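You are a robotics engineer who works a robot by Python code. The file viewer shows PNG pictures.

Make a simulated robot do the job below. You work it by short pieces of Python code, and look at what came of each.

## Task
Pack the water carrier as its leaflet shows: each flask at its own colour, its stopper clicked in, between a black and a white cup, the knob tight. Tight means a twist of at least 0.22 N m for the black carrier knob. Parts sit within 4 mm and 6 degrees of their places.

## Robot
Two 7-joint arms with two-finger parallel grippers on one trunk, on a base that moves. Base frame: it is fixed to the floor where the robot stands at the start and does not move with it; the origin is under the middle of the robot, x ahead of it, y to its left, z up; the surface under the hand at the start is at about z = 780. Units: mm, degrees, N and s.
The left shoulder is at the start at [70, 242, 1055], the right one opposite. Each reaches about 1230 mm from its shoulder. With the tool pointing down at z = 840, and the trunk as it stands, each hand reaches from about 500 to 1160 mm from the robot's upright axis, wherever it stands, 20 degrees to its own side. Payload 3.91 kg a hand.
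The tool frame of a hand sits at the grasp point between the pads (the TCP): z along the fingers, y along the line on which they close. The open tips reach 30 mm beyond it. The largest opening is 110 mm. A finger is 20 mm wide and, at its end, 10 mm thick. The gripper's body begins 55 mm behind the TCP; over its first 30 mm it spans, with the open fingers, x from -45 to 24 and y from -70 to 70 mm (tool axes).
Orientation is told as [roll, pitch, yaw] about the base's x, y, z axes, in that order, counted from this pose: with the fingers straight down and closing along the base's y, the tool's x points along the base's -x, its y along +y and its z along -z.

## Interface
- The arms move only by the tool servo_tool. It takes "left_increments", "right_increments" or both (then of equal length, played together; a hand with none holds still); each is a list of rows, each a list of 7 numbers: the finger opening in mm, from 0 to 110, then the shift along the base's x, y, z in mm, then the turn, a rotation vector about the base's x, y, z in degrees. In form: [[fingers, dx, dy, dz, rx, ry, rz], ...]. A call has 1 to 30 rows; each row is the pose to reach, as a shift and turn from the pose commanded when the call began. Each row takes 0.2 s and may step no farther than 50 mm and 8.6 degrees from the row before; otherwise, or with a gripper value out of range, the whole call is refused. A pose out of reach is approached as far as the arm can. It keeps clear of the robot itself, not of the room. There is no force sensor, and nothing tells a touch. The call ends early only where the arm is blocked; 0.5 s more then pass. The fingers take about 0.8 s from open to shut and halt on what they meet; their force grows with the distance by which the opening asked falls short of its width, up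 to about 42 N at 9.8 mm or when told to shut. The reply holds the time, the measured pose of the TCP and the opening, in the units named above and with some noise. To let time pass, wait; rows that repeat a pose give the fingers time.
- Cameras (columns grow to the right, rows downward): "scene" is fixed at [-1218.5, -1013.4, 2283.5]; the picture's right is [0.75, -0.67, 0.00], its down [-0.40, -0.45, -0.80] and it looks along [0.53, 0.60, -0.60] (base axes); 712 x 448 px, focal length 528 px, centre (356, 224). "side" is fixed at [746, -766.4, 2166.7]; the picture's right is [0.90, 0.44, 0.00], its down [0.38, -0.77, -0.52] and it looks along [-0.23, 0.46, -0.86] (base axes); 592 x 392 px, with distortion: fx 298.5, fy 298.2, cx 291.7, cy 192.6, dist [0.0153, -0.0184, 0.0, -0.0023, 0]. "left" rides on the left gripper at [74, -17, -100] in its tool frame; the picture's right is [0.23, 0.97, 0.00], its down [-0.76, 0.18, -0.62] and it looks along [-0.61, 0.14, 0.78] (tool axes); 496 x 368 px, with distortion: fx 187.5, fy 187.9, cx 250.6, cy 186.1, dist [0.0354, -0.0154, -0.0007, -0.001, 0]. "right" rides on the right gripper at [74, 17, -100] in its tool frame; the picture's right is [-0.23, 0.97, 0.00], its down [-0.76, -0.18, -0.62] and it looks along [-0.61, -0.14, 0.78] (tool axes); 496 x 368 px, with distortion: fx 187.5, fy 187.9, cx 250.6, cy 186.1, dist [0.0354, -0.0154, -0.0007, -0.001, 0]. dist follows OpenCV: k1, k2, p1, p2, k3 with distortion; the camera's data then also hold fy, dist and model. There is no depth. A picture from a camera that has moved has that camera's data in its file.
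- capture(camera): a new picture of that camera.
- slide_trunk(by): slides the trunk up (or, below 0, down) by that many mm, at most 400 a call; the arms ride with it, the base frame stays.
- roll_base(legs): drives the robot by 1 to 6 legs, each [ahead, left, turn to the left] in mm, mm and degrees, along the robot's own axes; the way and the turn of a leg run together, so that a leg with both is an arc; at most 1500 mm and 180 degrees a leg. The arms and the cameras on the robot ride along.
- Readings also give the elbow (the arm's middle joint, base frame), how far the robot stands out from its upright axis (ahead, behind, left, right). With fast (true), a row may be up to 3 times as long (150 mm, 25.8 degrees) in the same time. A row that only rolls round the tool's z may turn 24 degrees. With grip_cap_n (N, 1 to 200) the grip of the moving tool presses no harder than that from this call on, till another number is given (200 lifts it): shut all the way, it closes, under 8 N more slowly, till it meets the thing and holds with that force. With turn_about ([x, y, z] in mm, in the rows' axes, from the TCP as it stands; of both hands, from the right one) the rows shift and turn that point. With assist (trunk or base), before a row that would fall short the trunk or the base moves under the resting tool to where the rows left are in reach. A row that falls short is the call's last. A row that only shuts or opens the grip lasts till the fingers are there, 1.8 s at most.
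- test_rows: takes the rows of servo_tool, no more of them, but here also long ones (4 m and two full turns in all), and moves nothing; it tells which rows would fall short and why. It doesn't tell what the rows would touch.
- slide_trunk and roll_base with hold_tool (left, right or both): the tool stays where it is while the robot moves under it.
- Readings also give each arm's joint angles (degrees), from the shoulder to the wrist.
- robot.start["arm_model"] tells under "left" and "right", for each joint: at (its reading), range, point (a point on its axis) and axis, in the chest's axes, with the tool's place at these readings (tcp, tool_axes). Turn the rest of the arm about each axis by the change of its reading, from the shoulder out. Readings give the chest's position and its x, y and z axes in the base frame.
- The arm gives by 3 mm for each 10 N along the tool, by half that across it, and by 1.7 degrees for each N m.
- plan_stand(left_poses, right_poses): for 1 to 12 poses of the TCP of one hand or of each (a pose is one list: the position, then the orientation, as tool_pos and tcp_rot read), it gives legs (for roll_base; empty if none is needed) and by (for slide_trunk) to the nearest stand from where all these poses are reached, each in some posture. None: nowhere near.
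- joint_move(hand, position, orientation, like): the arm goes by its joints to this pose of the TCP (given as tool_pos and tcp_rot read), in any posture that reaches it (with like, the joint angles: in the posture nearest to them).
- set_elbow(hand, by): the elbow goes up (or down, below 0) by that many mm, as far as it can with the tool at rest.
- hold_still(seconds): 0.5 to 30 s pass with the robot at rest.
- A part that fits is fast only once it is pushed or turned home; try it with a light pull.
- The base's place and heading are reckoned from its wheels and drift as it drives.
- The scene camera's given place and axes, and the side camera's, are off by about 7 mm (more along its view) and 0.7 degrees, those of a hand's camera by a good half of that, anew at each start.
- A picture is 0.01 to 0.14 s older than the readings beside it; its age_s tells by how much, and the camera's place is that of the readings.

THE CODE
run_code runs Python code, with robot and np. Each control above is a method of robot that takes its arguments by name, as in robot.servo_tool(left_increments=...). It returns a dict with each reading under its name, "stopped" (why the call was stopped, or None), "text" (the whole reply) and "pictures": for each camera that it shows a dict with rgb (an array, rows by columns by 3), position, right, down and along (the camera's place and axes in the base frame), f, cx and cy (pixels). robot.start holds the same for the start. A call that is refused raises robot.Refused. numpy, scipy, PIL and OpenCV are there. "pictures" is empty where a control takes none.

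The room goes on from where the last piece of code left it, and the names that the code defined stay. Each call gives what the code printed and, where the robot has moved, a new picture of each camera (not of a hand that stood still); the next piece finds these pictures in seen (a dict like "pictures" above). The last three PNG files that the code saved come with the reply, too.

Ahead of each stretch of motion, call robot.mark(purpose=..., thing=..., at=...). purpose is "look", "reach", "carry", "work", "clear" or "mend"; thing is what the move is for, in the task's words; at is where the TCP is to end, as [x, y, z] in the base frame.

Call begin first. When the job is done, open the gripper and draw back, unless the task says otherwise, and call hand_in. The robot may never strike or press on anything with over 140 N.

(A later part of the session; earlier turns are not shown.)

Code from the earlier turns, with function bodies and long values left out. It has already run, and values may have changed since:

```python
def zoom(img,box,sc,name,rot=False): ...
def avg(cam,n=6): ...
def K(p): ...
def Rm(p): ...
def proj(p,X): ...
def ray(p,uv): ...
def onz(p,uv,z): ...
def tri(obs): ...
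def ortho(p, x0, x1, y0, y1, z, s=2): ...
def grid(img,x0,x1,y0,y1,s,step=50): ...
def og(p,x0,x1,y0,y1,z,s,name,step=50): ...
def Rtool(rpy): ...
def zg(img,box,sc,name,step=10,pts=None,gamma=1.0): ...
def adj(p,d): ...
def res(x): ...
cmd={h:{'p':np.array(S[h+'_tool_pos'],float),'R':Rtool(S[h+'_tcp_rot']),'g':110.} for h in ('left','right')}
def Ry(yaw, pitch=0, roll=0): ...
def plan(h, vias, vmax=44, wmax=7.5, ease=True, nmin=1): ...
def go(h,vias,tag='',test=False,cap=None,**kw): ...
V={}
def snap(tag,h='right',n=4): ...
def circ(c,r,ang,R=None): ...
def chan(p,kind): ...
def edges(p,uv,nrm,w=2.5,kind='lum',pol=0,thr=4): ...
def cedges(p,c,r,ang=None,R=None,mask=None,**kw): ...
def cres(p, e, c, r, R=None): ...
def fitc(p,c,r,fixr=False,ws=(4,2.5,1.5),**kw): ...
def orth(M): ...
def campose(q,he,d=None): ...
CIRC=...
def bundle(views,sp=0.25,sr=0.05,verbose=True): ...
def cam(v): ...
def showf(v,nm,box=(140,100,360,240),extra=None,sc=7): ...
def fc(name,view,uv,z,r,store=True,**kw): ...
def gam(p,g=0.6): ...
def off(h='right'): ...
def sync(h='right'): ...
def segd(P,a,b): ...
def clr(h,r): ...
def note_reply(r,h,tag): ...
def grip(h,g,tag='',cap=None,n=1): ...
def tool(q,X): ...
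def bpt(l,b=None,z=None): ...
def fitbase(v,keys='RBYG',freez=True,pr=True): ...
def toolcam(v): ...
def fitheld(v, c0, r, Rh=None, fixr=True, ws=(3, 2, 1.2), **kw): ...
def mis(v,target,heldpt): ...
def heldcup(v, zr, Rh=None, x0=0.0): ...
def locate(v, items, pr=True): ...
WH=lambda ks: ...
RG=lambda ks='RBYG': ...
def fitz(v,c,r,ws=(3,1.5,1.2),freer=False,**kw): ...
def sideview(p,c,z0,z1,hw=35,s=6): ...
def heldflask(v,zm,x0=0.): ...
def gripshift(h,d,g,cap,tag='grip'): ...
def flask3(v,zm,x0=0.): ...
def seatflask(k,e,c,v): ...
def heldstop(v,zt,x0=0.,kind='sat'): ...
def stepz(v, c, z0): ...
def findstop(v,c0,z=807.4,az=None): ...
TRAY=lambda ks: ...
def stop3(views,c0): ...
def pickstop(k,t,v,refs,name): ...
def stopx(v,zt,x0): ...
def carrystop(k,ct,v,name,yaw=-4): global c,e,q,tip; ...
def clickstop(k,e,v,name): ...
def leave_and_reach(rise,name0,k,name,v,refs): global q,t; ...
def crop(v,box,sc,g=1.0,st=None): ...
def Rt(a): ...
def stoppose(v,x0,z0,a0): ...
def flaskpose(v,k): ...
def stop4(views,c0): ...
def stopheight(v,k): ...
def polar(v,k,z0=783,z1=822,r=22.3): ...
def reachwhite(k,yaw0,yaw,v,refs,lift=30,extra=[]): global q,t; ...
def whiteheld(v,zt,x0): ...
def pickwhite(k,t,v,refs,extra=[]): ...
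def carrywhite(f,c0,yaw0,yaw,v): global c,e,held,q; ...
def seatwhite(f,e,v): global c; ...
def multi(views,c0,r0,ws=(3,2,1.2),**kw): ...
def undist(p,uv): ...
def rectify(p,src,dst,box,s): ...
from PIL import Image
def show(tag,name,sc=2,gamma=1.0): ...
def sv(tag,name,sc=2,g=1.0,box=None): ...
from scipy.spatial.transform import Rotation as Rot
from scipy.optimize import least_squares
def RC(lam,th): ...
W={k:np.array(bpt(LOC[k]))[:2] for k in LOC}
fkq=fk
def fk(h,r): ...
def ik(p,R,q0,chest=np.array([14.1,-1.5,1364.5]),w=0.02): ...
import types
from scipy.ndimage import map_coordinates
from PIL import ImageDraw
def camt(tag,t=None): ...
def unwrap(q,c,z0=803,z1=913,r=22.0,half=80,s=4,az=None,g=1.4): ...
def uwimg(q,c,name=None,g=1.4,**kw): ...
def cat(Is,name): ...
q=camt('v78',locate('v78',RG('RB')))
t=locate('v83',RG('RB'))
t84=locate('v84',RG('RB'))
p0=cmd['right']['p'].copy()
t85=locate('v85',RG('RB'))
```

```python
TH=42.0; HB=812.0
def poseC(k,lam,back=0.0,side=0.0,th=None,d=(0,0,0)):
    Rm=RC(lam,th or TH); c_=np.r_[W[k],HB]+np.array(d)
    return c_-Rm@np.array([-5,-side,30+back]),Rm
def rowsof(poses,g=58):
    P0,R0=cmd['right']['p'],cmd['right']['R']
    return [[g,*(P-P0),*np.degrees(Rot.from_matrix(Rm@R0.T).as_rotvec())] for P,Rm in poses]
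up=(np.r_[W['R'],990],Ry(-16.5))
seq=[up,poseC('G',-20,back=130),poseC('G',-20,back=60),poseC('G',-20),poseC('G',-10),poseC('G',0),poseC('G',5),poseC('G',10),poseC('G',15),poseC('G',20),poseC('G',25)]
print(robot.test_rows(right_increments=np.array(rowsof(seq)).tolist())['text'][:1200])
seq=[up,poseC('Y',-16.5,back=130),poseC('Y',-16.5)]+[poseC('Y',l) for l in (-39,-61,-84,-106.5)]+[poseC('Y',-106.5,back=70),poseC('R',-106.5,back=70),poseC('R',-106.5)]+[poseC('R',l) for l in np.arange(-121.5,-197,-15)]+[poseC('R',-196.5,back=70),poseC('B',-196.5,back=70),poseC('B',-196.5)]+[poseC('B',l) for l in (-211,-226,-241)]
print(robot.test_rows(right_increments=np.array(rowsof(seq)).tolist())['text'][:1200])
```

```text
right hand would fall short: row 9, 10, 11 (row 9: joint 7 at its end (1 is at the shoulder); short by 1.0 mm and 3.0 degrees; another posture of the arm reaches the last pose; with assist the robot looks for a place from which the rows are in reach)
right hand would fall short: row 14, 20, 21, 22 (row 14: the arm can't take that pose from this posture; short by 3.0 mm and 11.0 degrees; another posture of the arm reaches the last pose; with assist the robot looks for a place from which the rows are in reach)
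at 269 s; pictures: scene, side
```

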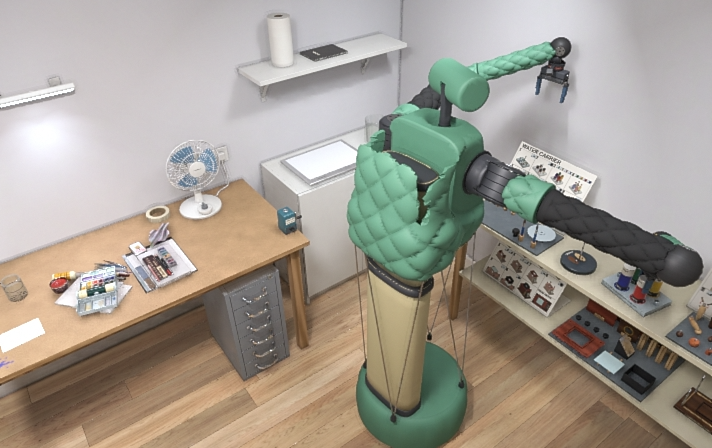

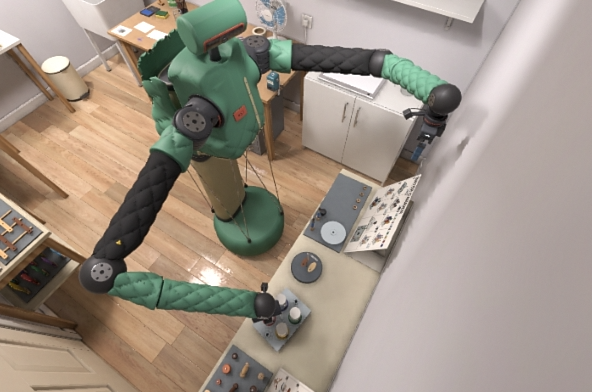

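```python
CH=np.array([14.1,-1.5,1364.5-12])
def ike(P,Rm,ez,q0,chest=CH):
    def f(q):
        a,b,pp=fkq(q,chest)
        return np.r_[(a-P), np.degrees(Rot.from_matrix(b@Rm.T).as_rotvec())*3, 0.3*(pp[3,2]-ez)]
    s=least_squares(f,q0)
    return s.x,np.linalg.norm(s.fun),fkq(s.x,chest)[2][3]
qn=np.array([58,85,-87,107,-102,63,-109.])
for ez in (1300,1200,1100,1000):
    print('elbow z',ez)
    q=qn.copy()
    for k,ls in [('R',[-100,-115,-130,-145,-160,-175,-190,-200]),('B',[-190,-205,-220,-235,-245])]:
        for lam in ls:
            P,Rm=poseC(k,lam,th=40)
            q,e,el=ike(P,Rm,ez,q)
            print('  ',k,lam,q.round(0),round(e,1),el.round(0))
```

```text
elbow z 1300
   R -100 [  58.   83.  -98.   89.  -41.   51. -108.] 0.0 [ 157. -773. 1300.]
   R -115 [ 31.  86. -71.  93. -42.  41. -96.] 0.0 [ 123. -778. 1300.]
   R -130 [-15.  86. -25.  98. -46.  29. -82.] 0.0 [  94. -779. 1300.]
   R -145 [-42.  85.   1. 103. -61.  18. -56.] 0.0 [  74. -780. 1300.]
   R -160 [ -50.   85.    8.  107. -110.   12.    2.] 0.0 [  65. -780. 1300.]
   R -175 [ -47.   85.    4.  111. -155.   19.   59.] 0.0 [  69. -780. 1300.]
   R -190 [ -27.   86.  -17.  114. -168.   32.   83.] 0.0 [  86. -780. 1300.]
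   R -200 [   6.   87.  -51.  115. -169.   41.   94.] 0.0 [ 104. -779. 1300.]
   B -190 [  60.   84. -105.  117. -172.   40.   92.] 0.0 [ 152. -774. 1300.]
   B -205 [  71.   80. -117.  118. -170.   53.  106.] 0.0 [ 188. -768. 1300.]
   B -220 [  76.   76. -123.  118. -164.   64.  118.] 0.0 [ 228. -757. 1300.]
   B -235 [  79.   72. -125.  117. -156.   74.  129.] 0.0 [ 267. -744. 1300.]
   B -245 [  81.   69. -126.  115. -150.   79.  136.] 0.0 [ 291. -734. 1300.]
elbow z 1200
   R -100 [ -7.  75. -19.  89. -61.  63. -96.] 0.0 [  93. -760. 1200.]
   R -115 [-20.  74.  -6.  93. -63.  52. -84.] 0.0 [  59. -760. 1200.]
   R -130 [-30.  73.   3.  98. -69.  42. -68.] 0.0 [  29. -758. 1200.]
   R -145 [-36.  72.   8. 103. -82.  32. -46.] 0.0 [   7. -756. 1200.]
   R -160 [ -40.   71.   10.  107. -106.   27.  -12.] 0.0 [  -6. -754. 1200.]
   R -175 [ -40.   71.    8.  111. -136.   28.   27.] 0.0 [  -6. -754. 1200.]
   R -190 [ -36.   72.    3.  114. -155.   37.   57.] 0.0 [   7. -756. 1200.]
   R -200 [ -32.   73.   -3.  115. -162.   45.   71.] 0.0 [  23. -758. 1200.]
   B -190 [ -16.   75.  -20.  117. -163.   43.   69.] 0.0 [  66. -760. 1200.]
   B -205 [  -3.   76.  -35.  118. -167.   56.   87.] 0.0 [  99. -760. 1200.]
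   B -220 [  14.   75.  -52.  118. -166.   68.  101.] 0.0 [ 139. -756. 1200.]
   B -235 [  29.   73.  -67.  117. -161.   79.  114.] 0.0 [ 180. -749. 1200.]
   B -245 [  37.   72.  -74.  115. -157.   86.  122.] 0.0 [ 207. -743. 1200.]
elbow z 1100
   R -100 [-12.  62.   1.  89. -77.  76. -91.] 0.0 [  60. -719. 1100.]
   R -115 [-20.  61.   7.  93. -78.  66. -78.] 0.0 [  25. -717. 1100.]
   R -130 [-26.  60.  12.  98. -84.  56. -64.] 0.0 [  -6. -712. 1100.]
   R -145 [-30.  59.  14. 103. -94.  47. -45.] 0.0 [ -31. -707. 1100.]
   R -160 [ -33.   58.   15.  107. -109.   40.  -20.] 0.0 [ -47. -703. 1100.]
   R -175 [ -34.   58.   13.  111. -130.   39.    9.] 0.0 [ -52. -702. 1100.]
   R -190 [ -33.   58.   10.  114. -148.   44.   37.] 0.0 [ -44. -704. 1100.]
   R -200 [ -31.   59.    6.  115. -157.   50.   52.] 0.0 [ -32. -707. 1100.]
   B -190 [ -24.   61.   -3.  117. -157.   49.   49.] 0.0 [   4. -714. 1100.]
   B -205 [ -18.   62.  -11.  118. -166.   60.   69.] 0.0 [  32. -717. 1100.]
   B -220 [ -10.   63.  -20.  118. -168.   72.   85.] 0.0 [  69. -719. 1100.]
   B -235 [   0.   64.  -30.  117. -167.   84.   99.] 0.0 [ 110. -718. 1100.]
   B -245 [   7.   63.  -36.  115. -165.   91.  108.] 0.0 [ 137. -715. 1100.]
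elbow z 1000
   R -100 [ -9.  48.  14.  89. -91.  91. -89.] 0.0 [  58. -650. 1000.]
   R -115 [-15.  47.  17.  93. -92.  81. -77.] 0.0 [  22. -647. 1000.]
   R -130 [-20.  46.  20.  98. -96.  71. -64.] 0.0 [ -11. -641. 1000.]
   R -145 [ -24.   45.   21.  103. -103.   61.  -47.] 0.0 [ -39. -635. 1000.]
   R -160 [ -26.   44.   21.  107. -114.   54.  -28.] 0.0 [ -59. -628. 1000.]
   R -175 [ -28.   44.   19.  111. -130.   51.   -5.] 0.0 [ -69. -625. 1000.]
   R -190 [ -28.   44.   16.  114. -146.   53.   19.] 0.0 [ -67. -625. 1000.]
   R -200 [ -27.   45.   14.  115. -155.   57.   35.] 0.0 [ -59. -628. 1000.]
   B -190 [ -23.   46.    7.  117. -154.   55.   31.] 0.0 [ -34. -636. 1000.]
   B -205 [ -20.   48.    1.  118. -165.   64.   52.] 0.0 [ -13. -641. 1000.]
   B -220 [ -15.   49.   -5.  118. -172.   75.   69.] 0.0 [  18. -647. 1000.]
   B -235 [  -9.   50.  -12.  117. -174.   86.   84.] 0.0 [  56. -650. 1000.]
   B -245 [  -5.   50.  -16.  115. -174.   93.   92.] 0.0 [  83. -650. 1000.]
at 269 s; pictures: none, as the robot has not moved
```

```python
def yawof(Rm): return np.degrees(np.arctan2(-Rm[1,0],-Rm[0,0]))
def stir(spin,turns,rho,dz=0.0,n=12,a0=0.0,dc=(0,0),tag='stir',zend=None):
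    g=cmd['right']['g']; rows=[]
    for i in range(1,n+1):
        s=i/n; rr=rho*min(1,i/1.5)
        a=np.radians(a0+360*turns*(i-1)/(n-1))
        rows.append([g,dc[0]+rr*np.cos(a),dc[1]+rr*np.sin(a),dz,0,0,spin*s])
    rows.append([g,dc[0],dc[1],dz if zend is None else zend,0,0,spin])
    r=robot.servo_tool(right_increments=np.array(rows,float).tolist())
    cmd['right']['p']=cmd['right']['p']+np.array(rows[-1][1:4]); cmd['right']['R']=Rot.from_euler('z',spin,degrees=True).as_matrix()@cmd['right']['R']
    note_reply(r,'right',tag)
print(cmd['right'])
stir(-60,-1,4.0,dz=-1.5,n=12,a0=0,dc=(0.3,-0.3))
snap('v86'); t86=locate('v86',RG('R'))
cat([uwimg(camt('v85',t85),W['R'],az=120),uwimg(camt('v86',t86),W['R'],az=80)],'/tmp/b.png')
sv('v86','/tmp/a.png',2.5,1.3)
```

```text
{'p': array([ 568.69321828, -630.50274674,  889.        ]), 'R': array([[-0.68835458,  0.72537437,  0.        ],
       [ 0.72537437,  0.68835458,  0.        ],
       [ 0.        ,  0.        , -1.        ]]), 'g': 0.0}
stir t 271.6 pos [ 567.8 -629.4  893.6] err [-1.2  1.4  6.1] rot [0.0, 0.3, -106.3] rerr [ 0.3 -0.1  0.2] w 43.3 J [  55   85  -84  106 -102   63  -49] elb [ 144 -777 1320] rod 298 chest 1364.9  
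Traceback (most recent call last):
  File "code102", line 15, in <module>
    snap('v86'); t86=locate('v86',RG('R'))
                     ~~~~~~^^^^^^^^^^^^^^^
  File "code29", line 6, in locate
    p=campose(q,HE[q['hand']],d); E=[cedges(p,c,r,w=w,**kw) for c,r,kw in items]
                                     ~~~~~~^^^^^^^^^^^^^^^^
  File "code10", line 30, in cedges
    uv=proj(p,circ(c,r,ang,R)); tg=proj(p,circ(c,r,ang+0.5,R))-uv; tg/=np.linalg.norm(tg,axis=1,keepdims=True)
  File "code2", line 16, in proj
    c=(X-p['position'])@Rm(p).T
                        ~~^^^
TypeError: 'numpy.ndarray' object is not callable
at 272 s; pictures: scene, right, side
```

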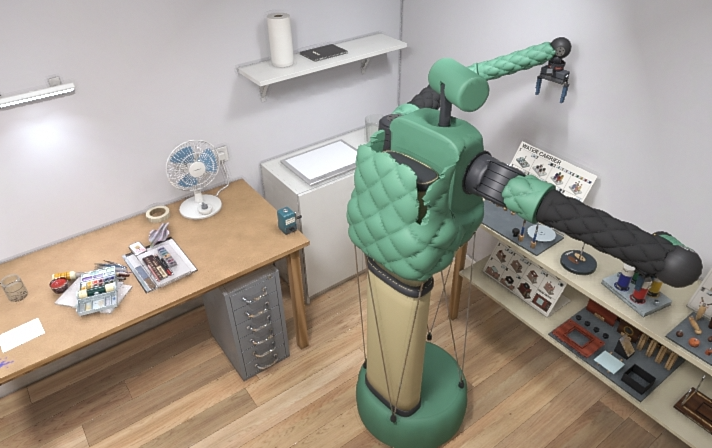

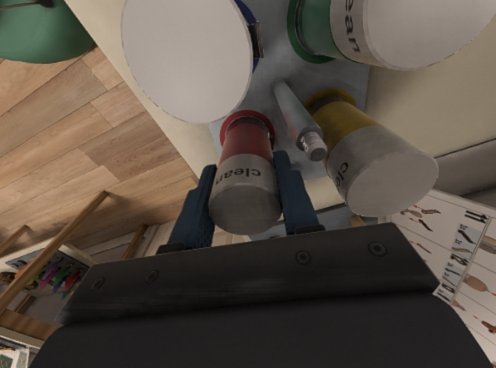

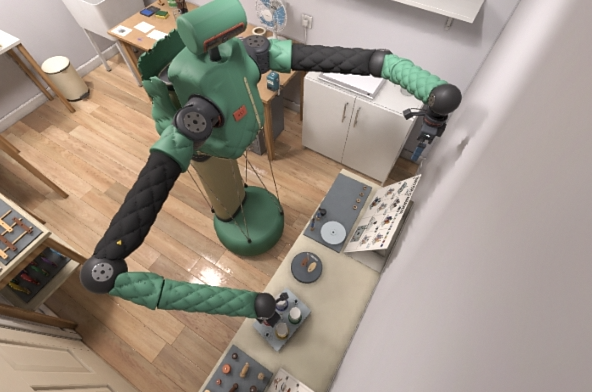

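```python
Rm=lambda p:np.array([p['right'],p['down'],p['along']])
mine={'P','q','e','el','up','seq','TH','HB','CH','ez','cat','unwrap','qn','p0','stir','yawof','camt','rowsof'}
def names(co):
    s=set(co.co_names)
    for x in co.co_consts:
        if isinstance(x,types.CodeType): s|=names(x)
    return s
for n_,f_ in list(globals().items()):
    if isinstance(f_,types.FunctionType):
        u=names(f_.__code__)&mine
        if u: print(n_,u,f_.__code__.co_filename)
t85=locate('v85',RG('RB'))
t86=locate('v86',RG('RGY'))
cat([uwimg(camt('v85',t85),W['R'],az=120),uwimg(camt('v86',t86),W['R'],az=80)],'/tmp/b.png')
sv('v86','/tmp/a.png',6,1.6,box=(170,0,400,200))
```

```text
carrystop {'e', 'q'} code62
leave_and_reach {'q'} code64
reachwhite {'q'} code75
carrywhite {'e', 'q'} code75
uwimg {'unwrap'} code97
poseC {'HB', 'TH'} code100
v85 shift [-0.65 -0.24  0.72] tcp [ 567.95 -629.64  893.42] n 111 113 0.15
v86 shift [ 1.01 -0.17 -0.86] tcp [ 568.81 -629.57  892.74] n 92 102 0.13
at 272 s; pictures: b.png, a.png
```

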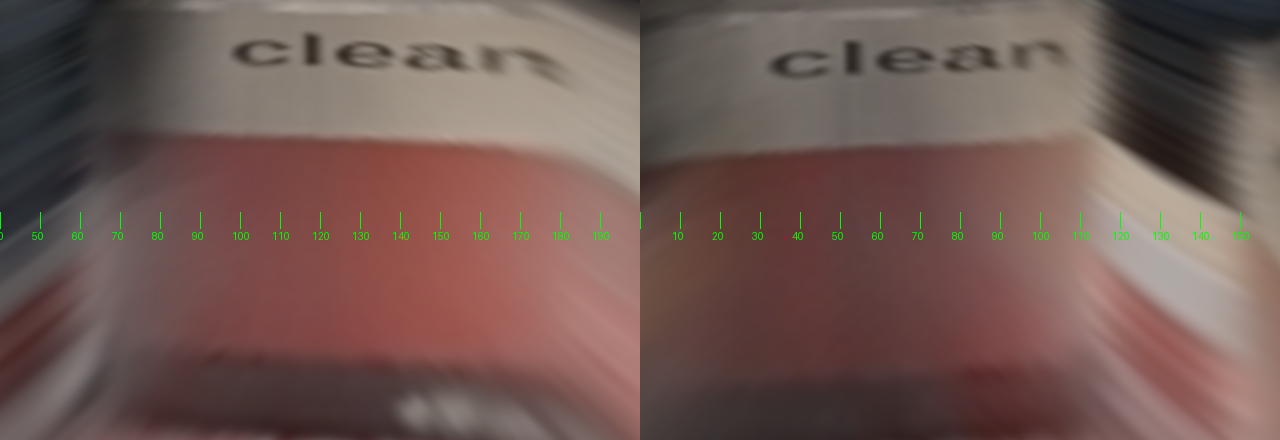

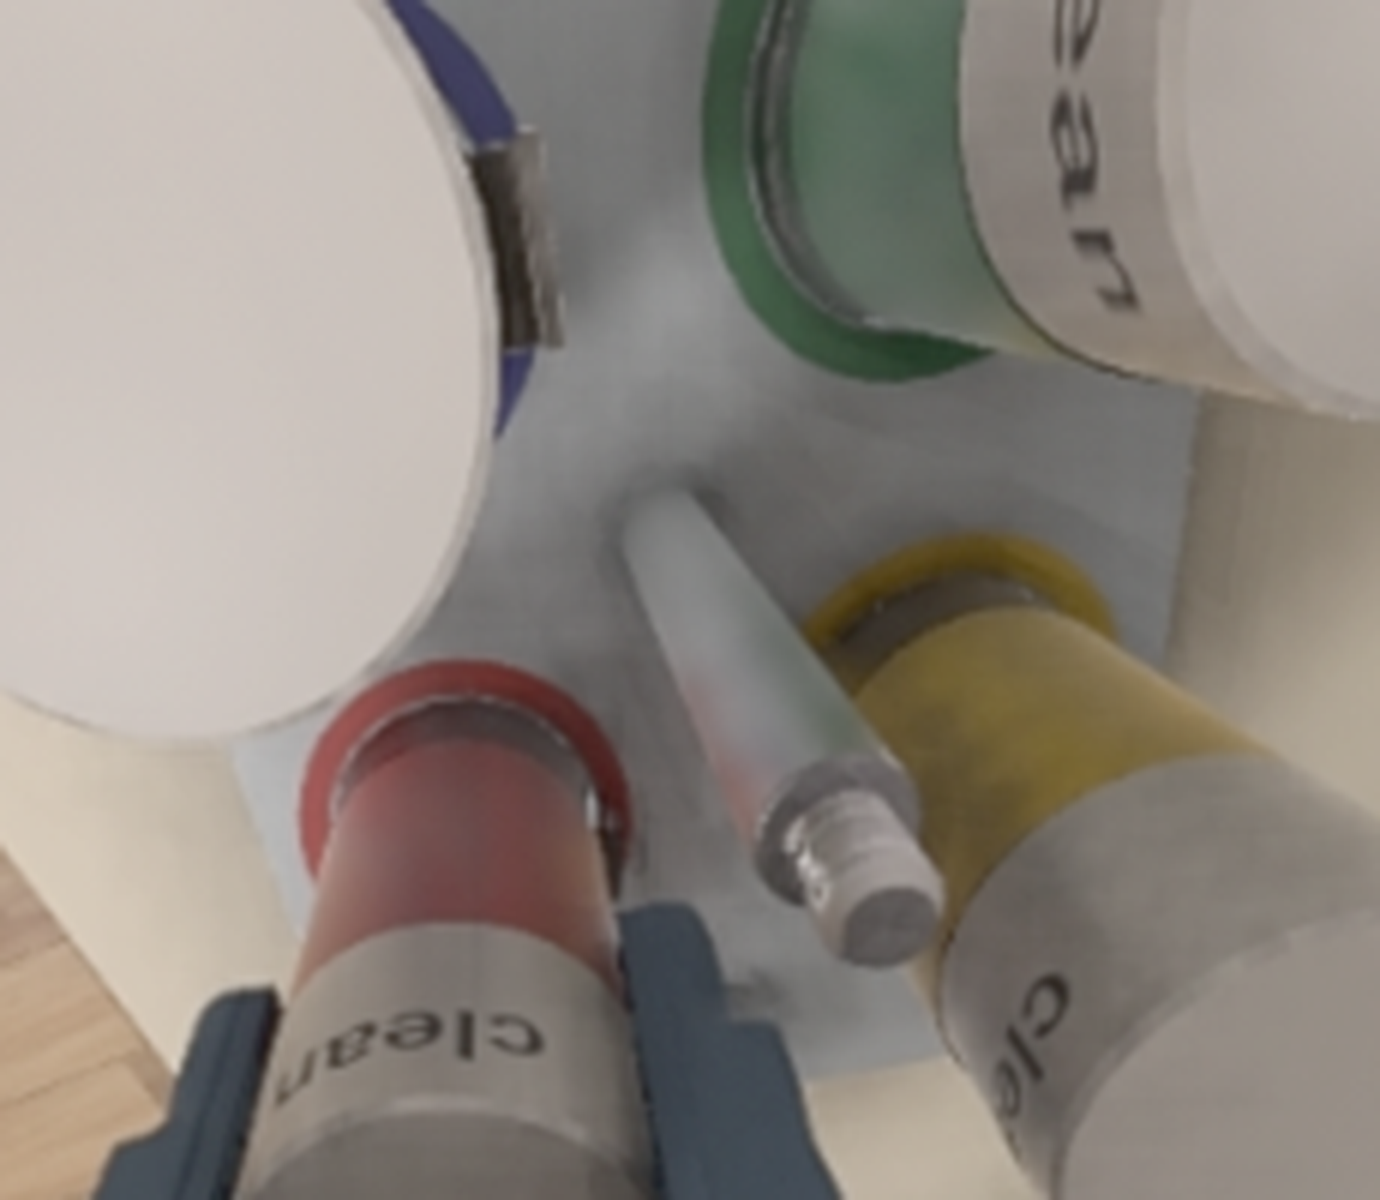

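```python
def lugpts(c_,ang,z0=812,z1=821,r0=21.5,r1=26):
    u_=np.array([np.cos(np.radians(ang)),np.sin(np.radians(ang))]); w_=np.array([-u_[1],u_[0]])
    return [np.r_[c_+u_*rr+w_*ss,zz] for zz in (z0,z1) for rr,ss in((r0,-6),(r1,-6),(r1,6),(r0,6))]
def overlay(q_,box,sc,polys,name,g=1.6):
    a=255*(np.clip(q_['rgb'].astype(float),0,255)/255)**(1/g)
    I=Image.fromarray(a.astype(np.uint8)).crop(box); I=I.resize((I.width*sc,I.height*sc),Image.BICUBIC); d=ImageDraw.Draw(I)
    for X,col in polys:
        uv=(np.asarray(proj(q_,np.array(X)))+0.5-np.array(box[:2]))*sc
        d.line([tuple(x) for x in uv],fill=col,width=1)
    if name: I.save(name)
    return I
q_=camt('v86',t86)
cat([overlay(q_,(235,105,295,165),12,[],None),overlay(q_,(235,105,295,165),12,[(lugpts(W['R'],a)[4:],col) for a,col in((-16.5,(0,255,0)),(-46.5,(0,255,255)))]+[(lugpts(W['R'],-16.5)[:4],(255,255,0))],None)],'/tmp/a.png')
```

```text
at 272 s; pictures: a.png
```

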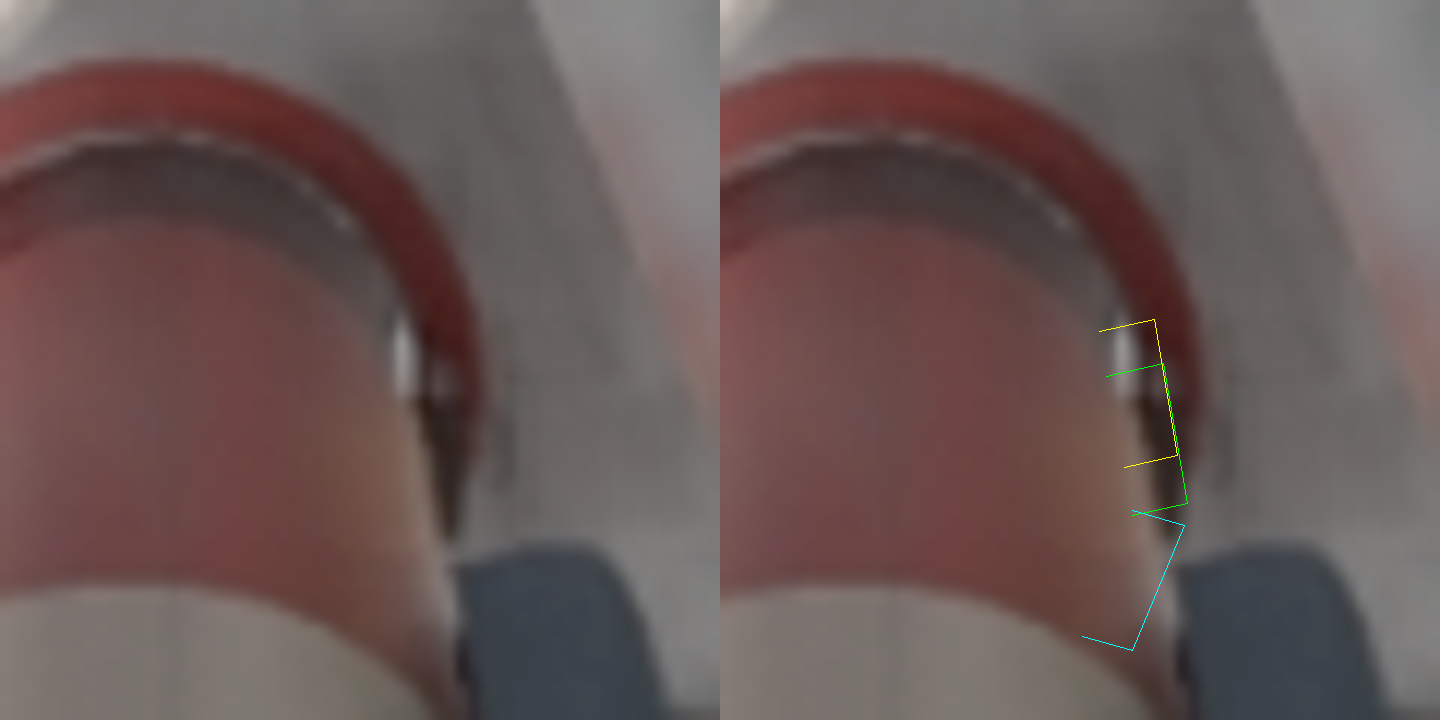

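```python
TH=40.0; X0=-2.0; HB=813.0
def poseC(k,lam,back=0.0,side=0.0,th=None,d=(0,0,0)):
    Q_=RC(lam,th or TH); c_=np.r_[W[k],HB]+np.array(d)
    return c_-Q_@np.array([X0,-side,30+back]),Q_
def scan():
    for sh in (150,220):
        ch=CH+[0,sh,0]
        for ez in (1300,1200):
            print('shift',sh,'elbow z',ez)
            q=qn.copy()
            for k,ls in [('R',[-105,-135,-150,-165,-180,-195]),('B',[-195,-210,-225,-240])]:
                for lam in ls:
                    P_,Q_=poseC(k,lam)
                    q,e,el=ike(P_,Q_,ez,q,ch)
                    print('  ',k,lam,q.round(0),round(e,1),el.round(0))
scan()
# clearances of the body's front edge and lowest corners
def geo():
    t_=np.radians(TH)
    for nm,(x,z) in dict(front=(24,-55),low=(-45,-55),tiplo=(-10,30),tiphi=(10,30),cam=(77,-96)).items():
        print(nm,'u',round((30-z)*np.sin(t_)-(x-X0)*np.cos(t_),1),'h',round(HB+(30-z)*np.cos(t_)+(x-X0)*np.sin(t_),1))
geo()
```

```text
shift 150 elbow z 1300
   R -105 [  66.   82. -109.   70.  -29.   61. -120.] 0.0 [ 173. -621. 1300.]
   R -135 [ 166.   94. -207.   81.  -31.   39.  -96.] 0.0 [  95. -629. 1300.]
   R -150 [ 131.   95. -171.   87.  -37.   27.  -80.] 0.0 [  66. -630. 1300.]
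   R -165 [ 120.   97. -160.   92.  -57.   15.  -50.] 0.0 [  48. -629. 1300.]
   R -180 [ 117.   97. -157.   97. -117.   12.   20.] 0.0 [  41. -629. 1300.]
   R -195 [ 120.   97. -161.  101. -152.   21.   67.] 0.0 [  48. -629. 1300.]
   B -195 [ 150.   94. -192.  106. -161.   29.   80.] 0.0 [  84. -630. 1300.]
   B -210 [ 193.   93. -236.  108. -164.   42.   96.] 0.0 [ 110. -629. 1300.]
   B -225 [ 232.   96. -275.  109. -160.   54.  108.] 0.0 [ 143. -625. 1300.]
   B -240 [ 248.   99. -290.  108. -154.   64.  119.] 0.0 [ 181. -619. 1300.]
shift 150 elbow z 1200
   R -105 [  -0.   75.  -22.   70.  -55.   71. -107.] 0.0 [ 109. -609. 1200.]
   R -135 [-28.  73.   5.  81. -58.  49. -81.] 0.0 [  35. -609. 1200.]
   R -150 [-36.  71.  12.  87. -66.  38. -63.] 0.0 [   6. -606. 1200.]
   R -165 [-41.  70.  16.  92. -83.  29. -36.] 0.0 [ -13. -603. 1200.]
   R -180 [ -43.   69.   17.   97. -111.   26.    2.] 0.0 [ -22. -601. 1200.]
   R -195 [ -42.   70.   15.  101. -138.   30.   39.] 0.0 [ -18. -602. 1200.]
   B -195 [ -35.   72.    4.  106. -149.   35.   54.] 0.0 [  13. -606. 1200.]
   B -210 [ -28.   73.   -4.  108. -159.   47.   75.] 0.0 [  36. -609. 1200.]
   B -225 [ -16.   75.  -16.  109. -161.   59.   91.] 0.0 [  68. -610. 1200.]
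   B -240 [  -1.   75.  -31.  108. -158.   70.  104.] 0.0 [ 105. -609. 1200.]
shift 220 elbow z 1300
   R -105 [  76.   77. -127.   57.  -18.   68. -129.] 0.0 [ 217. -541. 1300.]
   R -135 [  32.   86.  -75.   71.  -22.   46. -104.] 0.0 [ 122. -558. 1300.]
   R -150 [-27.  86. -14.  77. -26.  33. -90.] 0.0 [  86. -560. 1300.]
   R -165 [-52.  84.  13.  83. -37.  21. -69.] 0.0 [  61. -560. 1300.]
   R -180 [-60.  83.  20.  89. -76.  11. -20.] 0.0 [  48. -559. 1300.]
   R -195 [ -60.   83.   20.   93. -136.   15.   50.] 0.0 [  48. -559. 1300.]
   B -195 [ -45.   85.    5.   99. -152.   22.   69.] 0.0 [  70. -560. 1300.]
   B -210 [ -23.   86.  -18.  102. -159.   35.   89.] 0.0 [  89. -560. 1300.]
   B -225 [  25.   86.  -66.  103. -158.   47.  102.] 0.0 [ 118. -558. 1300.]
   B -240 [  57.   84.  -98.  102. -153.   58.  113.] 0.0 [ 152. -554. 1300.]
shift 220 elbow z 1200
   R -105 [-167.  106.  145.   57.  -52.   77. -115.] 0.0 [ 144. -535. 1200.]
   R -135 [-199.  106.  178.   71.  -53.   55.  -89.] 0.0 [  60. -540. 1200.]
   R -150 [-211.  108.  188.   77.  -58.   43.  -72.] 0.0 [  26. -538. 1200.]
   R -165 [-217.  109.  195.   83.  -71.   33.  -50.] 0.0 [   2. -535. 1200.]
   R -180 [-221.  110.  197.   89.  -94.   26.  -16.] 0.0 [ -12. -533. 1200.]
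   R -195 [-221.  110.  196.   93. -124.   27.   24.] 0.0 [ -14. -533. 1200.]
   B -195 [-217.  109.  189.   99. -138.   31.   41.] 0.0 [   5. -535. 1200.]
   B -210 [-212.  108.  184.  102. -152.   41.   66.] 0.0 [  21. -537. 1200.]
   B -225 [-203.  106.  174.  103. -157.   53.   84.] 0.0 [  48. -539. 1200.]
   B -240 [-191.  105.  161.  102. -157.   64.   97.] 0.0 [  82. -540. 1200.]
front u 34.7 h 894.8
low u 87.6 h 850.5
tiplo u 6.1 h 807.9
tiphi u -9.2 h 820.7
cam u 20.5 h 960.3
at 272 s; pictures: none, as the robot has not moved
```

```python
p0=cmd['right']['p'].copy()
go('right',[(np.r_[p0[:2]+[-0.2,0.2],893.0],Ry(-100),None),(np.r_[p0[:2]+[-0.2,0.2],893.0],Ry(-24),None)],'back')
snap('v87'); t87=locate('v87',RG('RB'))
cat([uwimg(camt('v84',t84),W['R'],az=160),uwimg(camt('v87',t87),W['R'],az=160)],'/tmp/b.png')
```

```text
back t 274.9 pos [ 567.8 -629.4  891.3] err [-1.   1.2 -1.7] rot [0.1, -0.1, -24.0] rerr [ 0.1 -0.1  0. ] w 43.3 J [  57   85  -86  107 -102   63 -131] elb [ 140 -778 1323] rod 297 chest 1363.3  
v87 shift [-0.73  0.1   1.41] tcp [ 567.07 -629.3   892.71] n 116 119 0.14
at 275 s; pictures: scene, right, side, b.png
```

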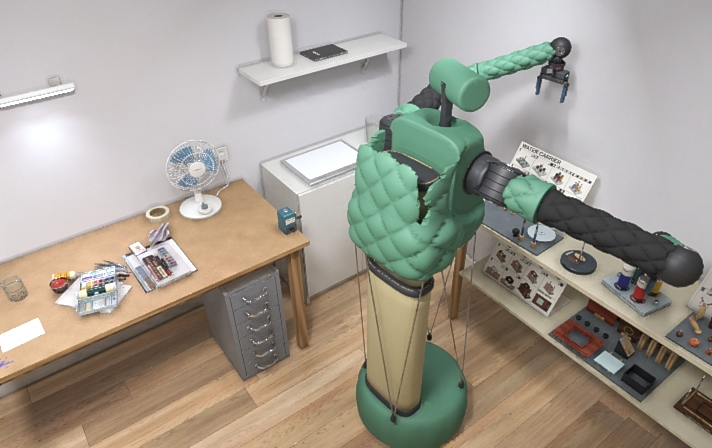

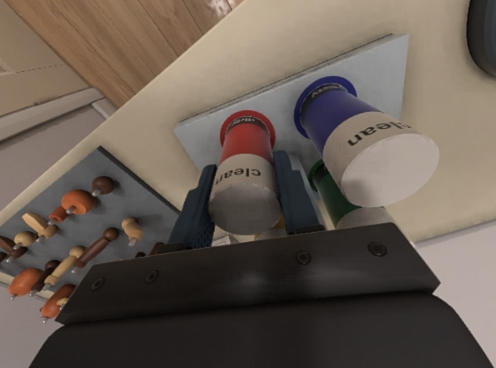

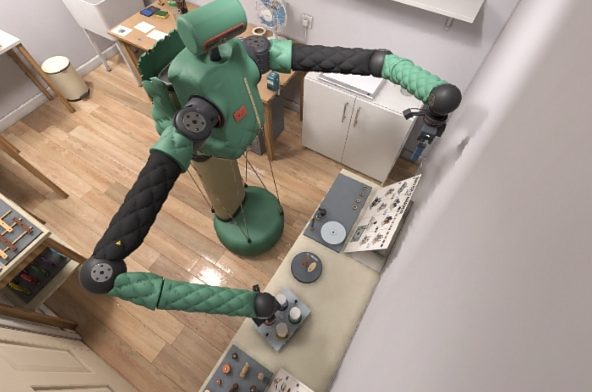

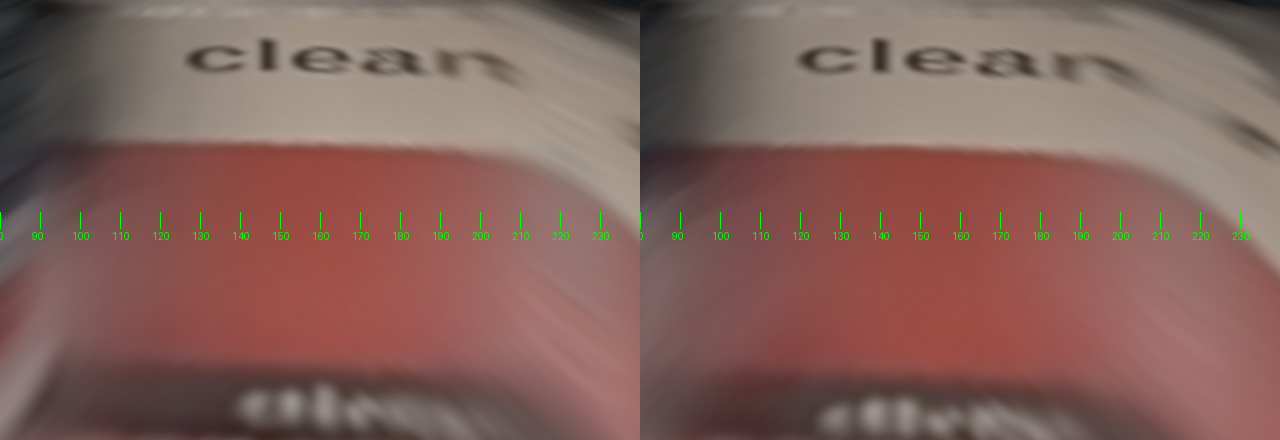

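```python
for k_ in list(V)[:34]:
    if 'tcp' in V[k_]: print(k_,V[k_]['tcp'].round(0),round(yawof(V[k_]['R'])),round(V[k_]['w'],1))
print({k_:np.round(x,1) for k_,x in CIRC.items()})
ims=[Image.fromarray(np.clip(255*(V[k_]['rgb']/255.)**(1/1.4),0,255).astype(np.uint8)) for k_ in ['v4','v5','v6','v7','v8','v9','v12','v13','v14']]
o=Image.new('RGB',(496*3,368*3))
for i_,I in enumerate(ims): o.paste(I,(496*(i_%3),368*(i_//3)))
o.save('/tmp/a.png')
```

```text
s0 [ 643. -546. 1077.] 0 110.0
v1 [ 575. -350. 1064.] 0 100.1
v2 [575.   8. 953.] -20 65.9
v3 [574.  -7. 866.] -49 57.8
v4 [580.  -2. 852.] -49 57.8
v5 [580.  -4. 851.] -49 57.8
v6 [577.  -6. 839.] -49 42.9
v7 [ 643. -657.  871.] -61 42.9
v8 [ 643. -652.  859.] -61 42.9
v9 [ 645. -654.  843.] -61 43.1
v10 [579.  58. 860.] -139 58.1
v11 [580.  62. 837.] -139 42.9
v12 [ 570. -627.  864.] -152 42.9
v13 [ 570. -628.  837.] -151 42.9
v14 [581. 129. 861.] -48 58.0
v15 [582. 126. 836.] -48 43.3
v16 [ 589. -553.  858.] -61 43.3
v17 [ 589. -552.  840.] -61 43.3
v18 [590. 183. 864.] 13 58.1
v19 [588. 184. 837.] 13 43.1
v20 [ 666. -576.  861.] 0 43.1
v21 [ 666. -578.  840.] 0 43.1
v22 [ 780. -516.  873.] 0 63.0
v23 [ 779. -516.  873.] 0 42.6
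v24 [ 662. -576.  920.] 0 42.6
v25 [ 664. -577.  886.] 0 42.6
v26 [ 665. -579.  882.] 0 55.4
v27 [ 834. -637.  877.] -6 63.3
v28 [ 834. -638.  876.] -6 42.4
v29 [ 643. -653.  919.] -65 42.4
v30 [ 644. -652.  891.] -65 42.4
v31 [ 746. -399.  877.] -50 63.8
v32 [ 743. -404.  877.] -50 42.3
v33 [ 593. -556.  923.] -62 42.3
{'ringR': array([ 568.4, -630. ,  804.1,   28.8]), 'ringB': array([ 590.6, -555.3,  804.1,   28.7]), 'ringY': array([ 643.2, -652.2,  804.1,   28.9]), 'ringG': array([ 665.2, -577.3,  804. ,   28.7]), 'plate': array([ 665.1, -140.4,  801.7,   62.1]), 'w4': array([641.1,  -7.2, 819.3,  22. ]), 'w2': array([648.9, 118.5, 819.4,  22. ]), 'w1': array([676. , 175.8, 819.3,  22. ]), 'w3': array([670.1,  46.6, 819.3,  22. ]), 'k3': array([580.2,  59.6, 820.2,  20.3]), 'k4': array([576.5,  -3.5, 820.2,  20.2]), 'k2': array([584.3, 122.8, 820.2,  20.2]), 'k1': array([588.2, 186. , 819.5,  20.8]), 'hold': array([715.4,  90.5, 799.1,   6.1])}
at 275 s; pictures: a.png
```

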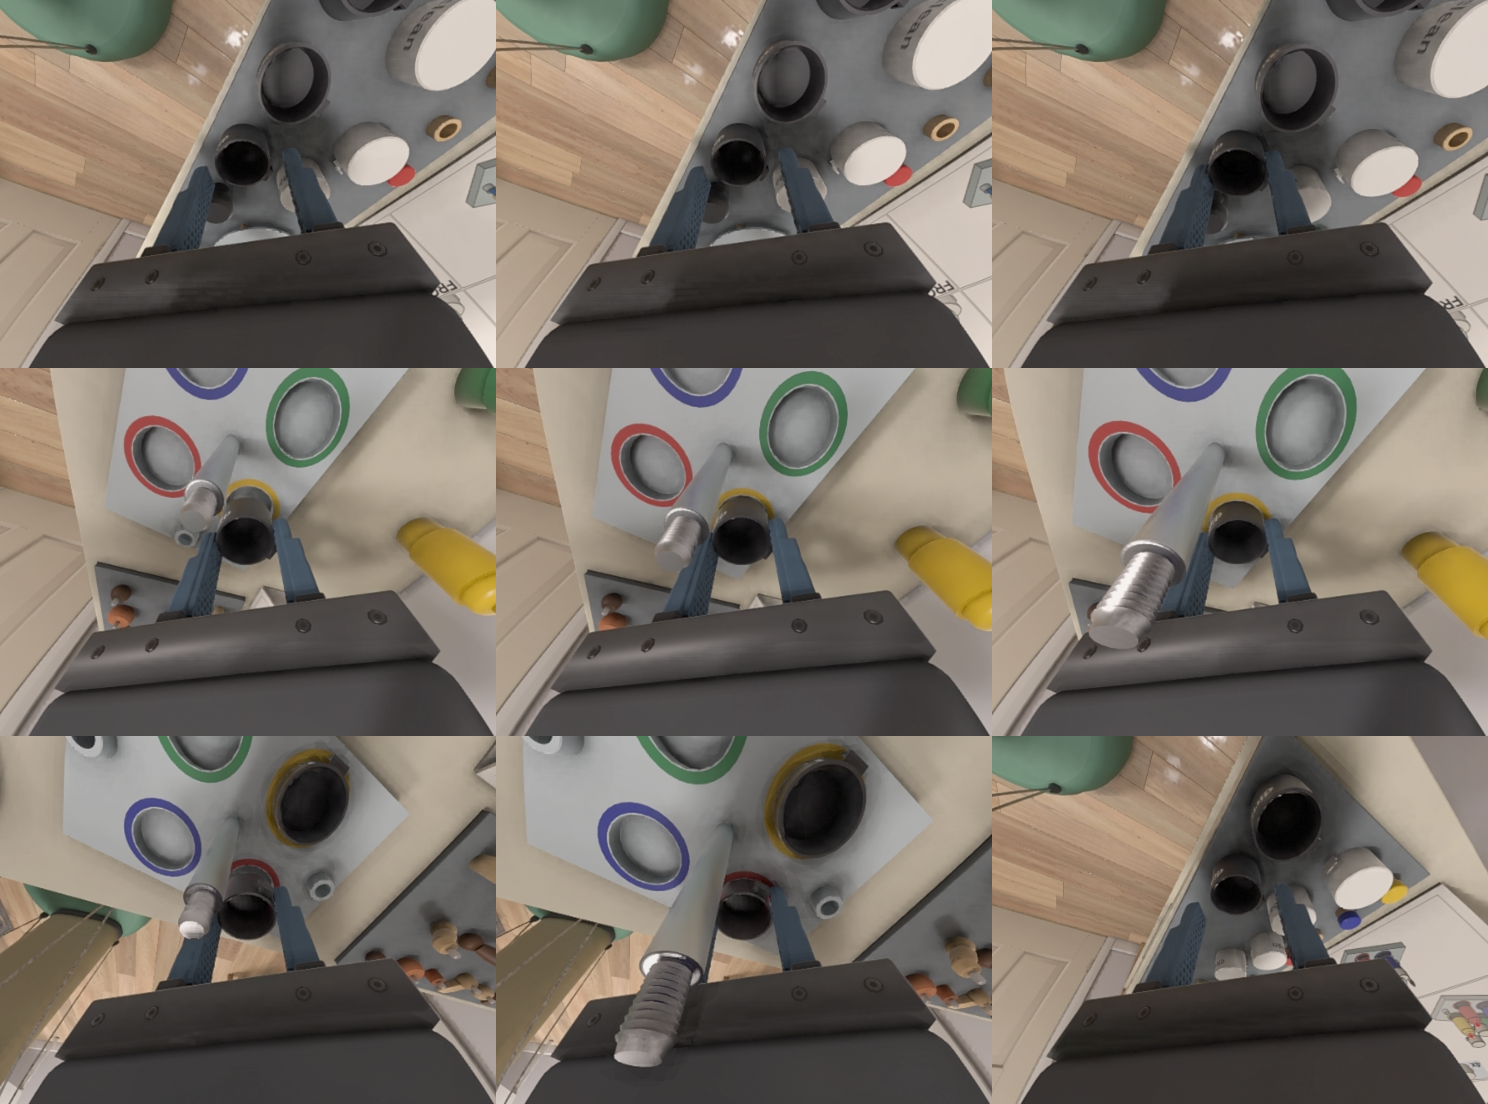

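```python
def band(tag,k,z0,z1,az=None,half=75,t=None,cen=None,s=8,items=None):
    if t is None: t=locate(tag,items or RG(),pr=False)
    q_=camt(tag,t); c_=W[k] if cen is None else cen
    if az is None: az=np.degrees(np.arctan2(*(q_['position'][:2]-c_[:2])[::-1]))
    A=az+np.arange(-half,half,0.25); Z=np.arange(z1,z0,-1/6)
    AA,ZZ=np.meshgrid(np.radians(A),Z)
    X=np.stack([c_[0]+22*np.cos(AA),c_[1]+22*np.sin(AA),ZZ],-1).reshape(-1,3)
    uv=np.asarray(proj(q_,X))
    im=np.stack([map_coordinates(q_['rgb'][...,i].astype(float),[uv[:,1],uv[:,0]],order=3,mode='nearest') for i in range(3)],-1).reshape(len(Z),len(A),3)
    return A,Z,im
def bimg(B_,lab=''):
    A,Z,im=B_; lo,hi=np.percentile(im,[1,99.5]); I=Image.fromarray(np.clip(255*(im-lo)/(hi-lo),0,255).astype(np.uint8))
    o=Image.new('RGB',(I.width,I.height+24)); o.paste(I,(0,0)); d=ImageDraw.Draw(o)
    for a in range(-720,721,10):
        if A[0]<=a<=A[-1]:
            x=np.searchsorted(A,a); d.line([x,I.height-6,x,I.height+6],fill=(0,255,0)); d.text((x-8,I.height+8),str(a%360),fill=(0,255,0))
    d.text((2,2),lab,fill=(255,255,0)); return o
def grid(Is,name,nc=2):
    w_=max(i.width for i in Is); h_=max(i.height for i in Is); o=Image.new('RGB',(w_*nc,h_*((len(Is)+nc-1)//nc)))
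    for i_,I in enumerate(Is): o.paste(I,(w_*(i_%nc),h_*(i_//nc)))
    o.save(name)
L=[]
for tg,k_ in [('v21','G'),('v21','B'),('v24','R'),('v26','G'),('v83','R'),('v83','B'),('v84','R'),('v87','R'),('v87','B'),('v82','R')]:
    L.append(bimg(band(tg,k_,802,825,az=163.5),tg+k_))
grid(L,'/tmp/a.png')
```

```text
at 275 s; pictures: a.png
```

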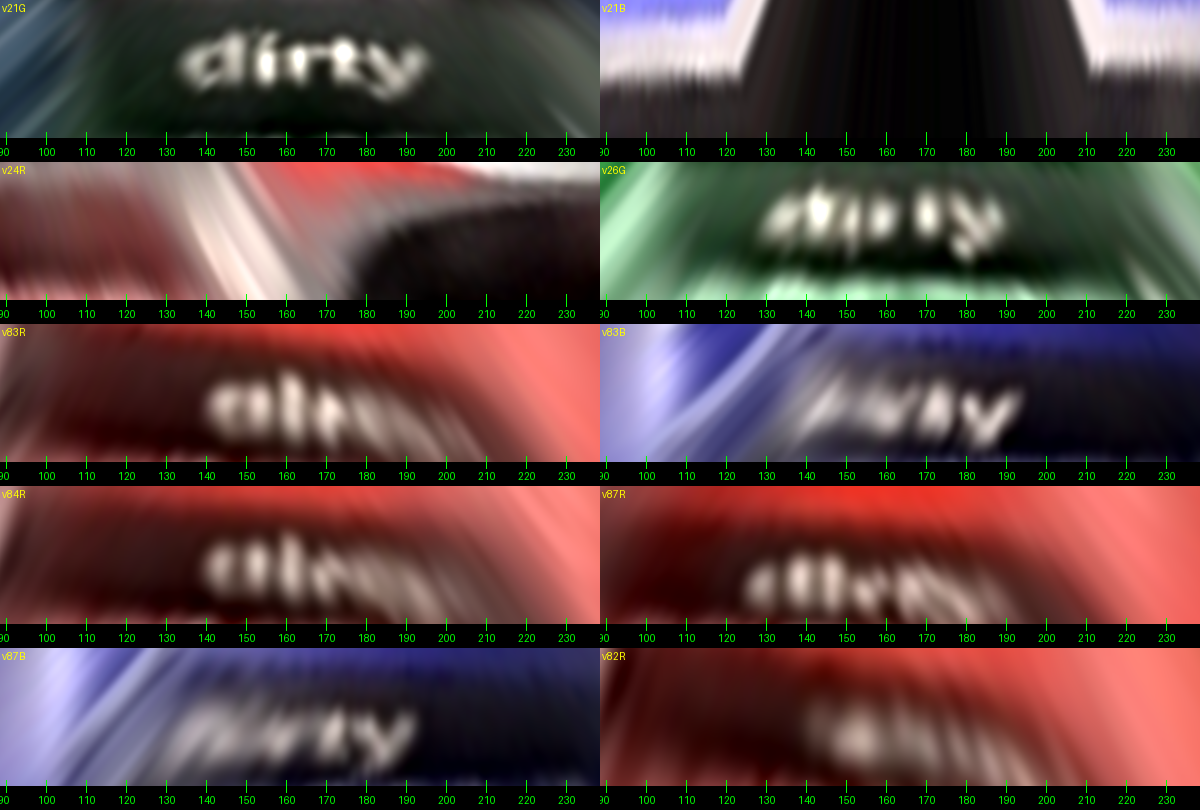

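```python
def wcen(tag,k,t=None,items=None):
    if t is None: t=locate(tag,items or RG(),pr=False)
    q_=camt(tag,t)
    c_,r_,E_,rms=fitc(q_,np.r_[W[k],910.0],21.7,fixr=True,ws=(6,3,1.5))
    return c_,rms,t
L=[]
for tg,k_ in [('v84','R'),('v85','R'),('v86','R'),('v87','R'),('v87','B'),('v85','G'),('v82','Y'),('v78','Y')]:
    c_,rms,t=wcen(tg,k_)
    print(tg,k_,(c_[:2]-W[k_]).round(1),round(rms,2),'tcp-W',(t[:2]-W[k_]).round(1),round(yawof(V[tg]['R']),1))
    az={'v85R':133.5,'v86R':73.5}.get(tg+k_,163.5)
    L.append(bimg(band(tg,k_,886,911,az=az,t=t,cen=c_[:2]),tg+k_))
grid(L,'/tmp/a.png')
```

```text
v84 R [ 0.3 -0.5] 0.34 tcp-W [-1.   0.5] -16.5
v85 R [-0.1 -1.8] 0.38 tcp-W [-0.4  0.4] -46.4
v86 R [ 1.7 -1. ] 0.39 tcp-W [0.4 0.4] -106.3
v87 R [-0.  -0.7] 0.35 tcp-W [-1.3  0.7] -24.0
v87 B [-0.2  0. ] 0.32 tcp-W [-23.4 -74.1] -24.0
v85 G [ 1.3 -0.3] 0.33 tcp-W [-97.4 -52.3] -46.4
v82 Y [ 2.3 -0.6] 0.28 tcp-W [-74.9  22.6] -16.6
v78 Y [1.2 0.9] 0.31 tcp-W [-76.3  20.3] -6.5
at 275 s; pictures: a.png
```

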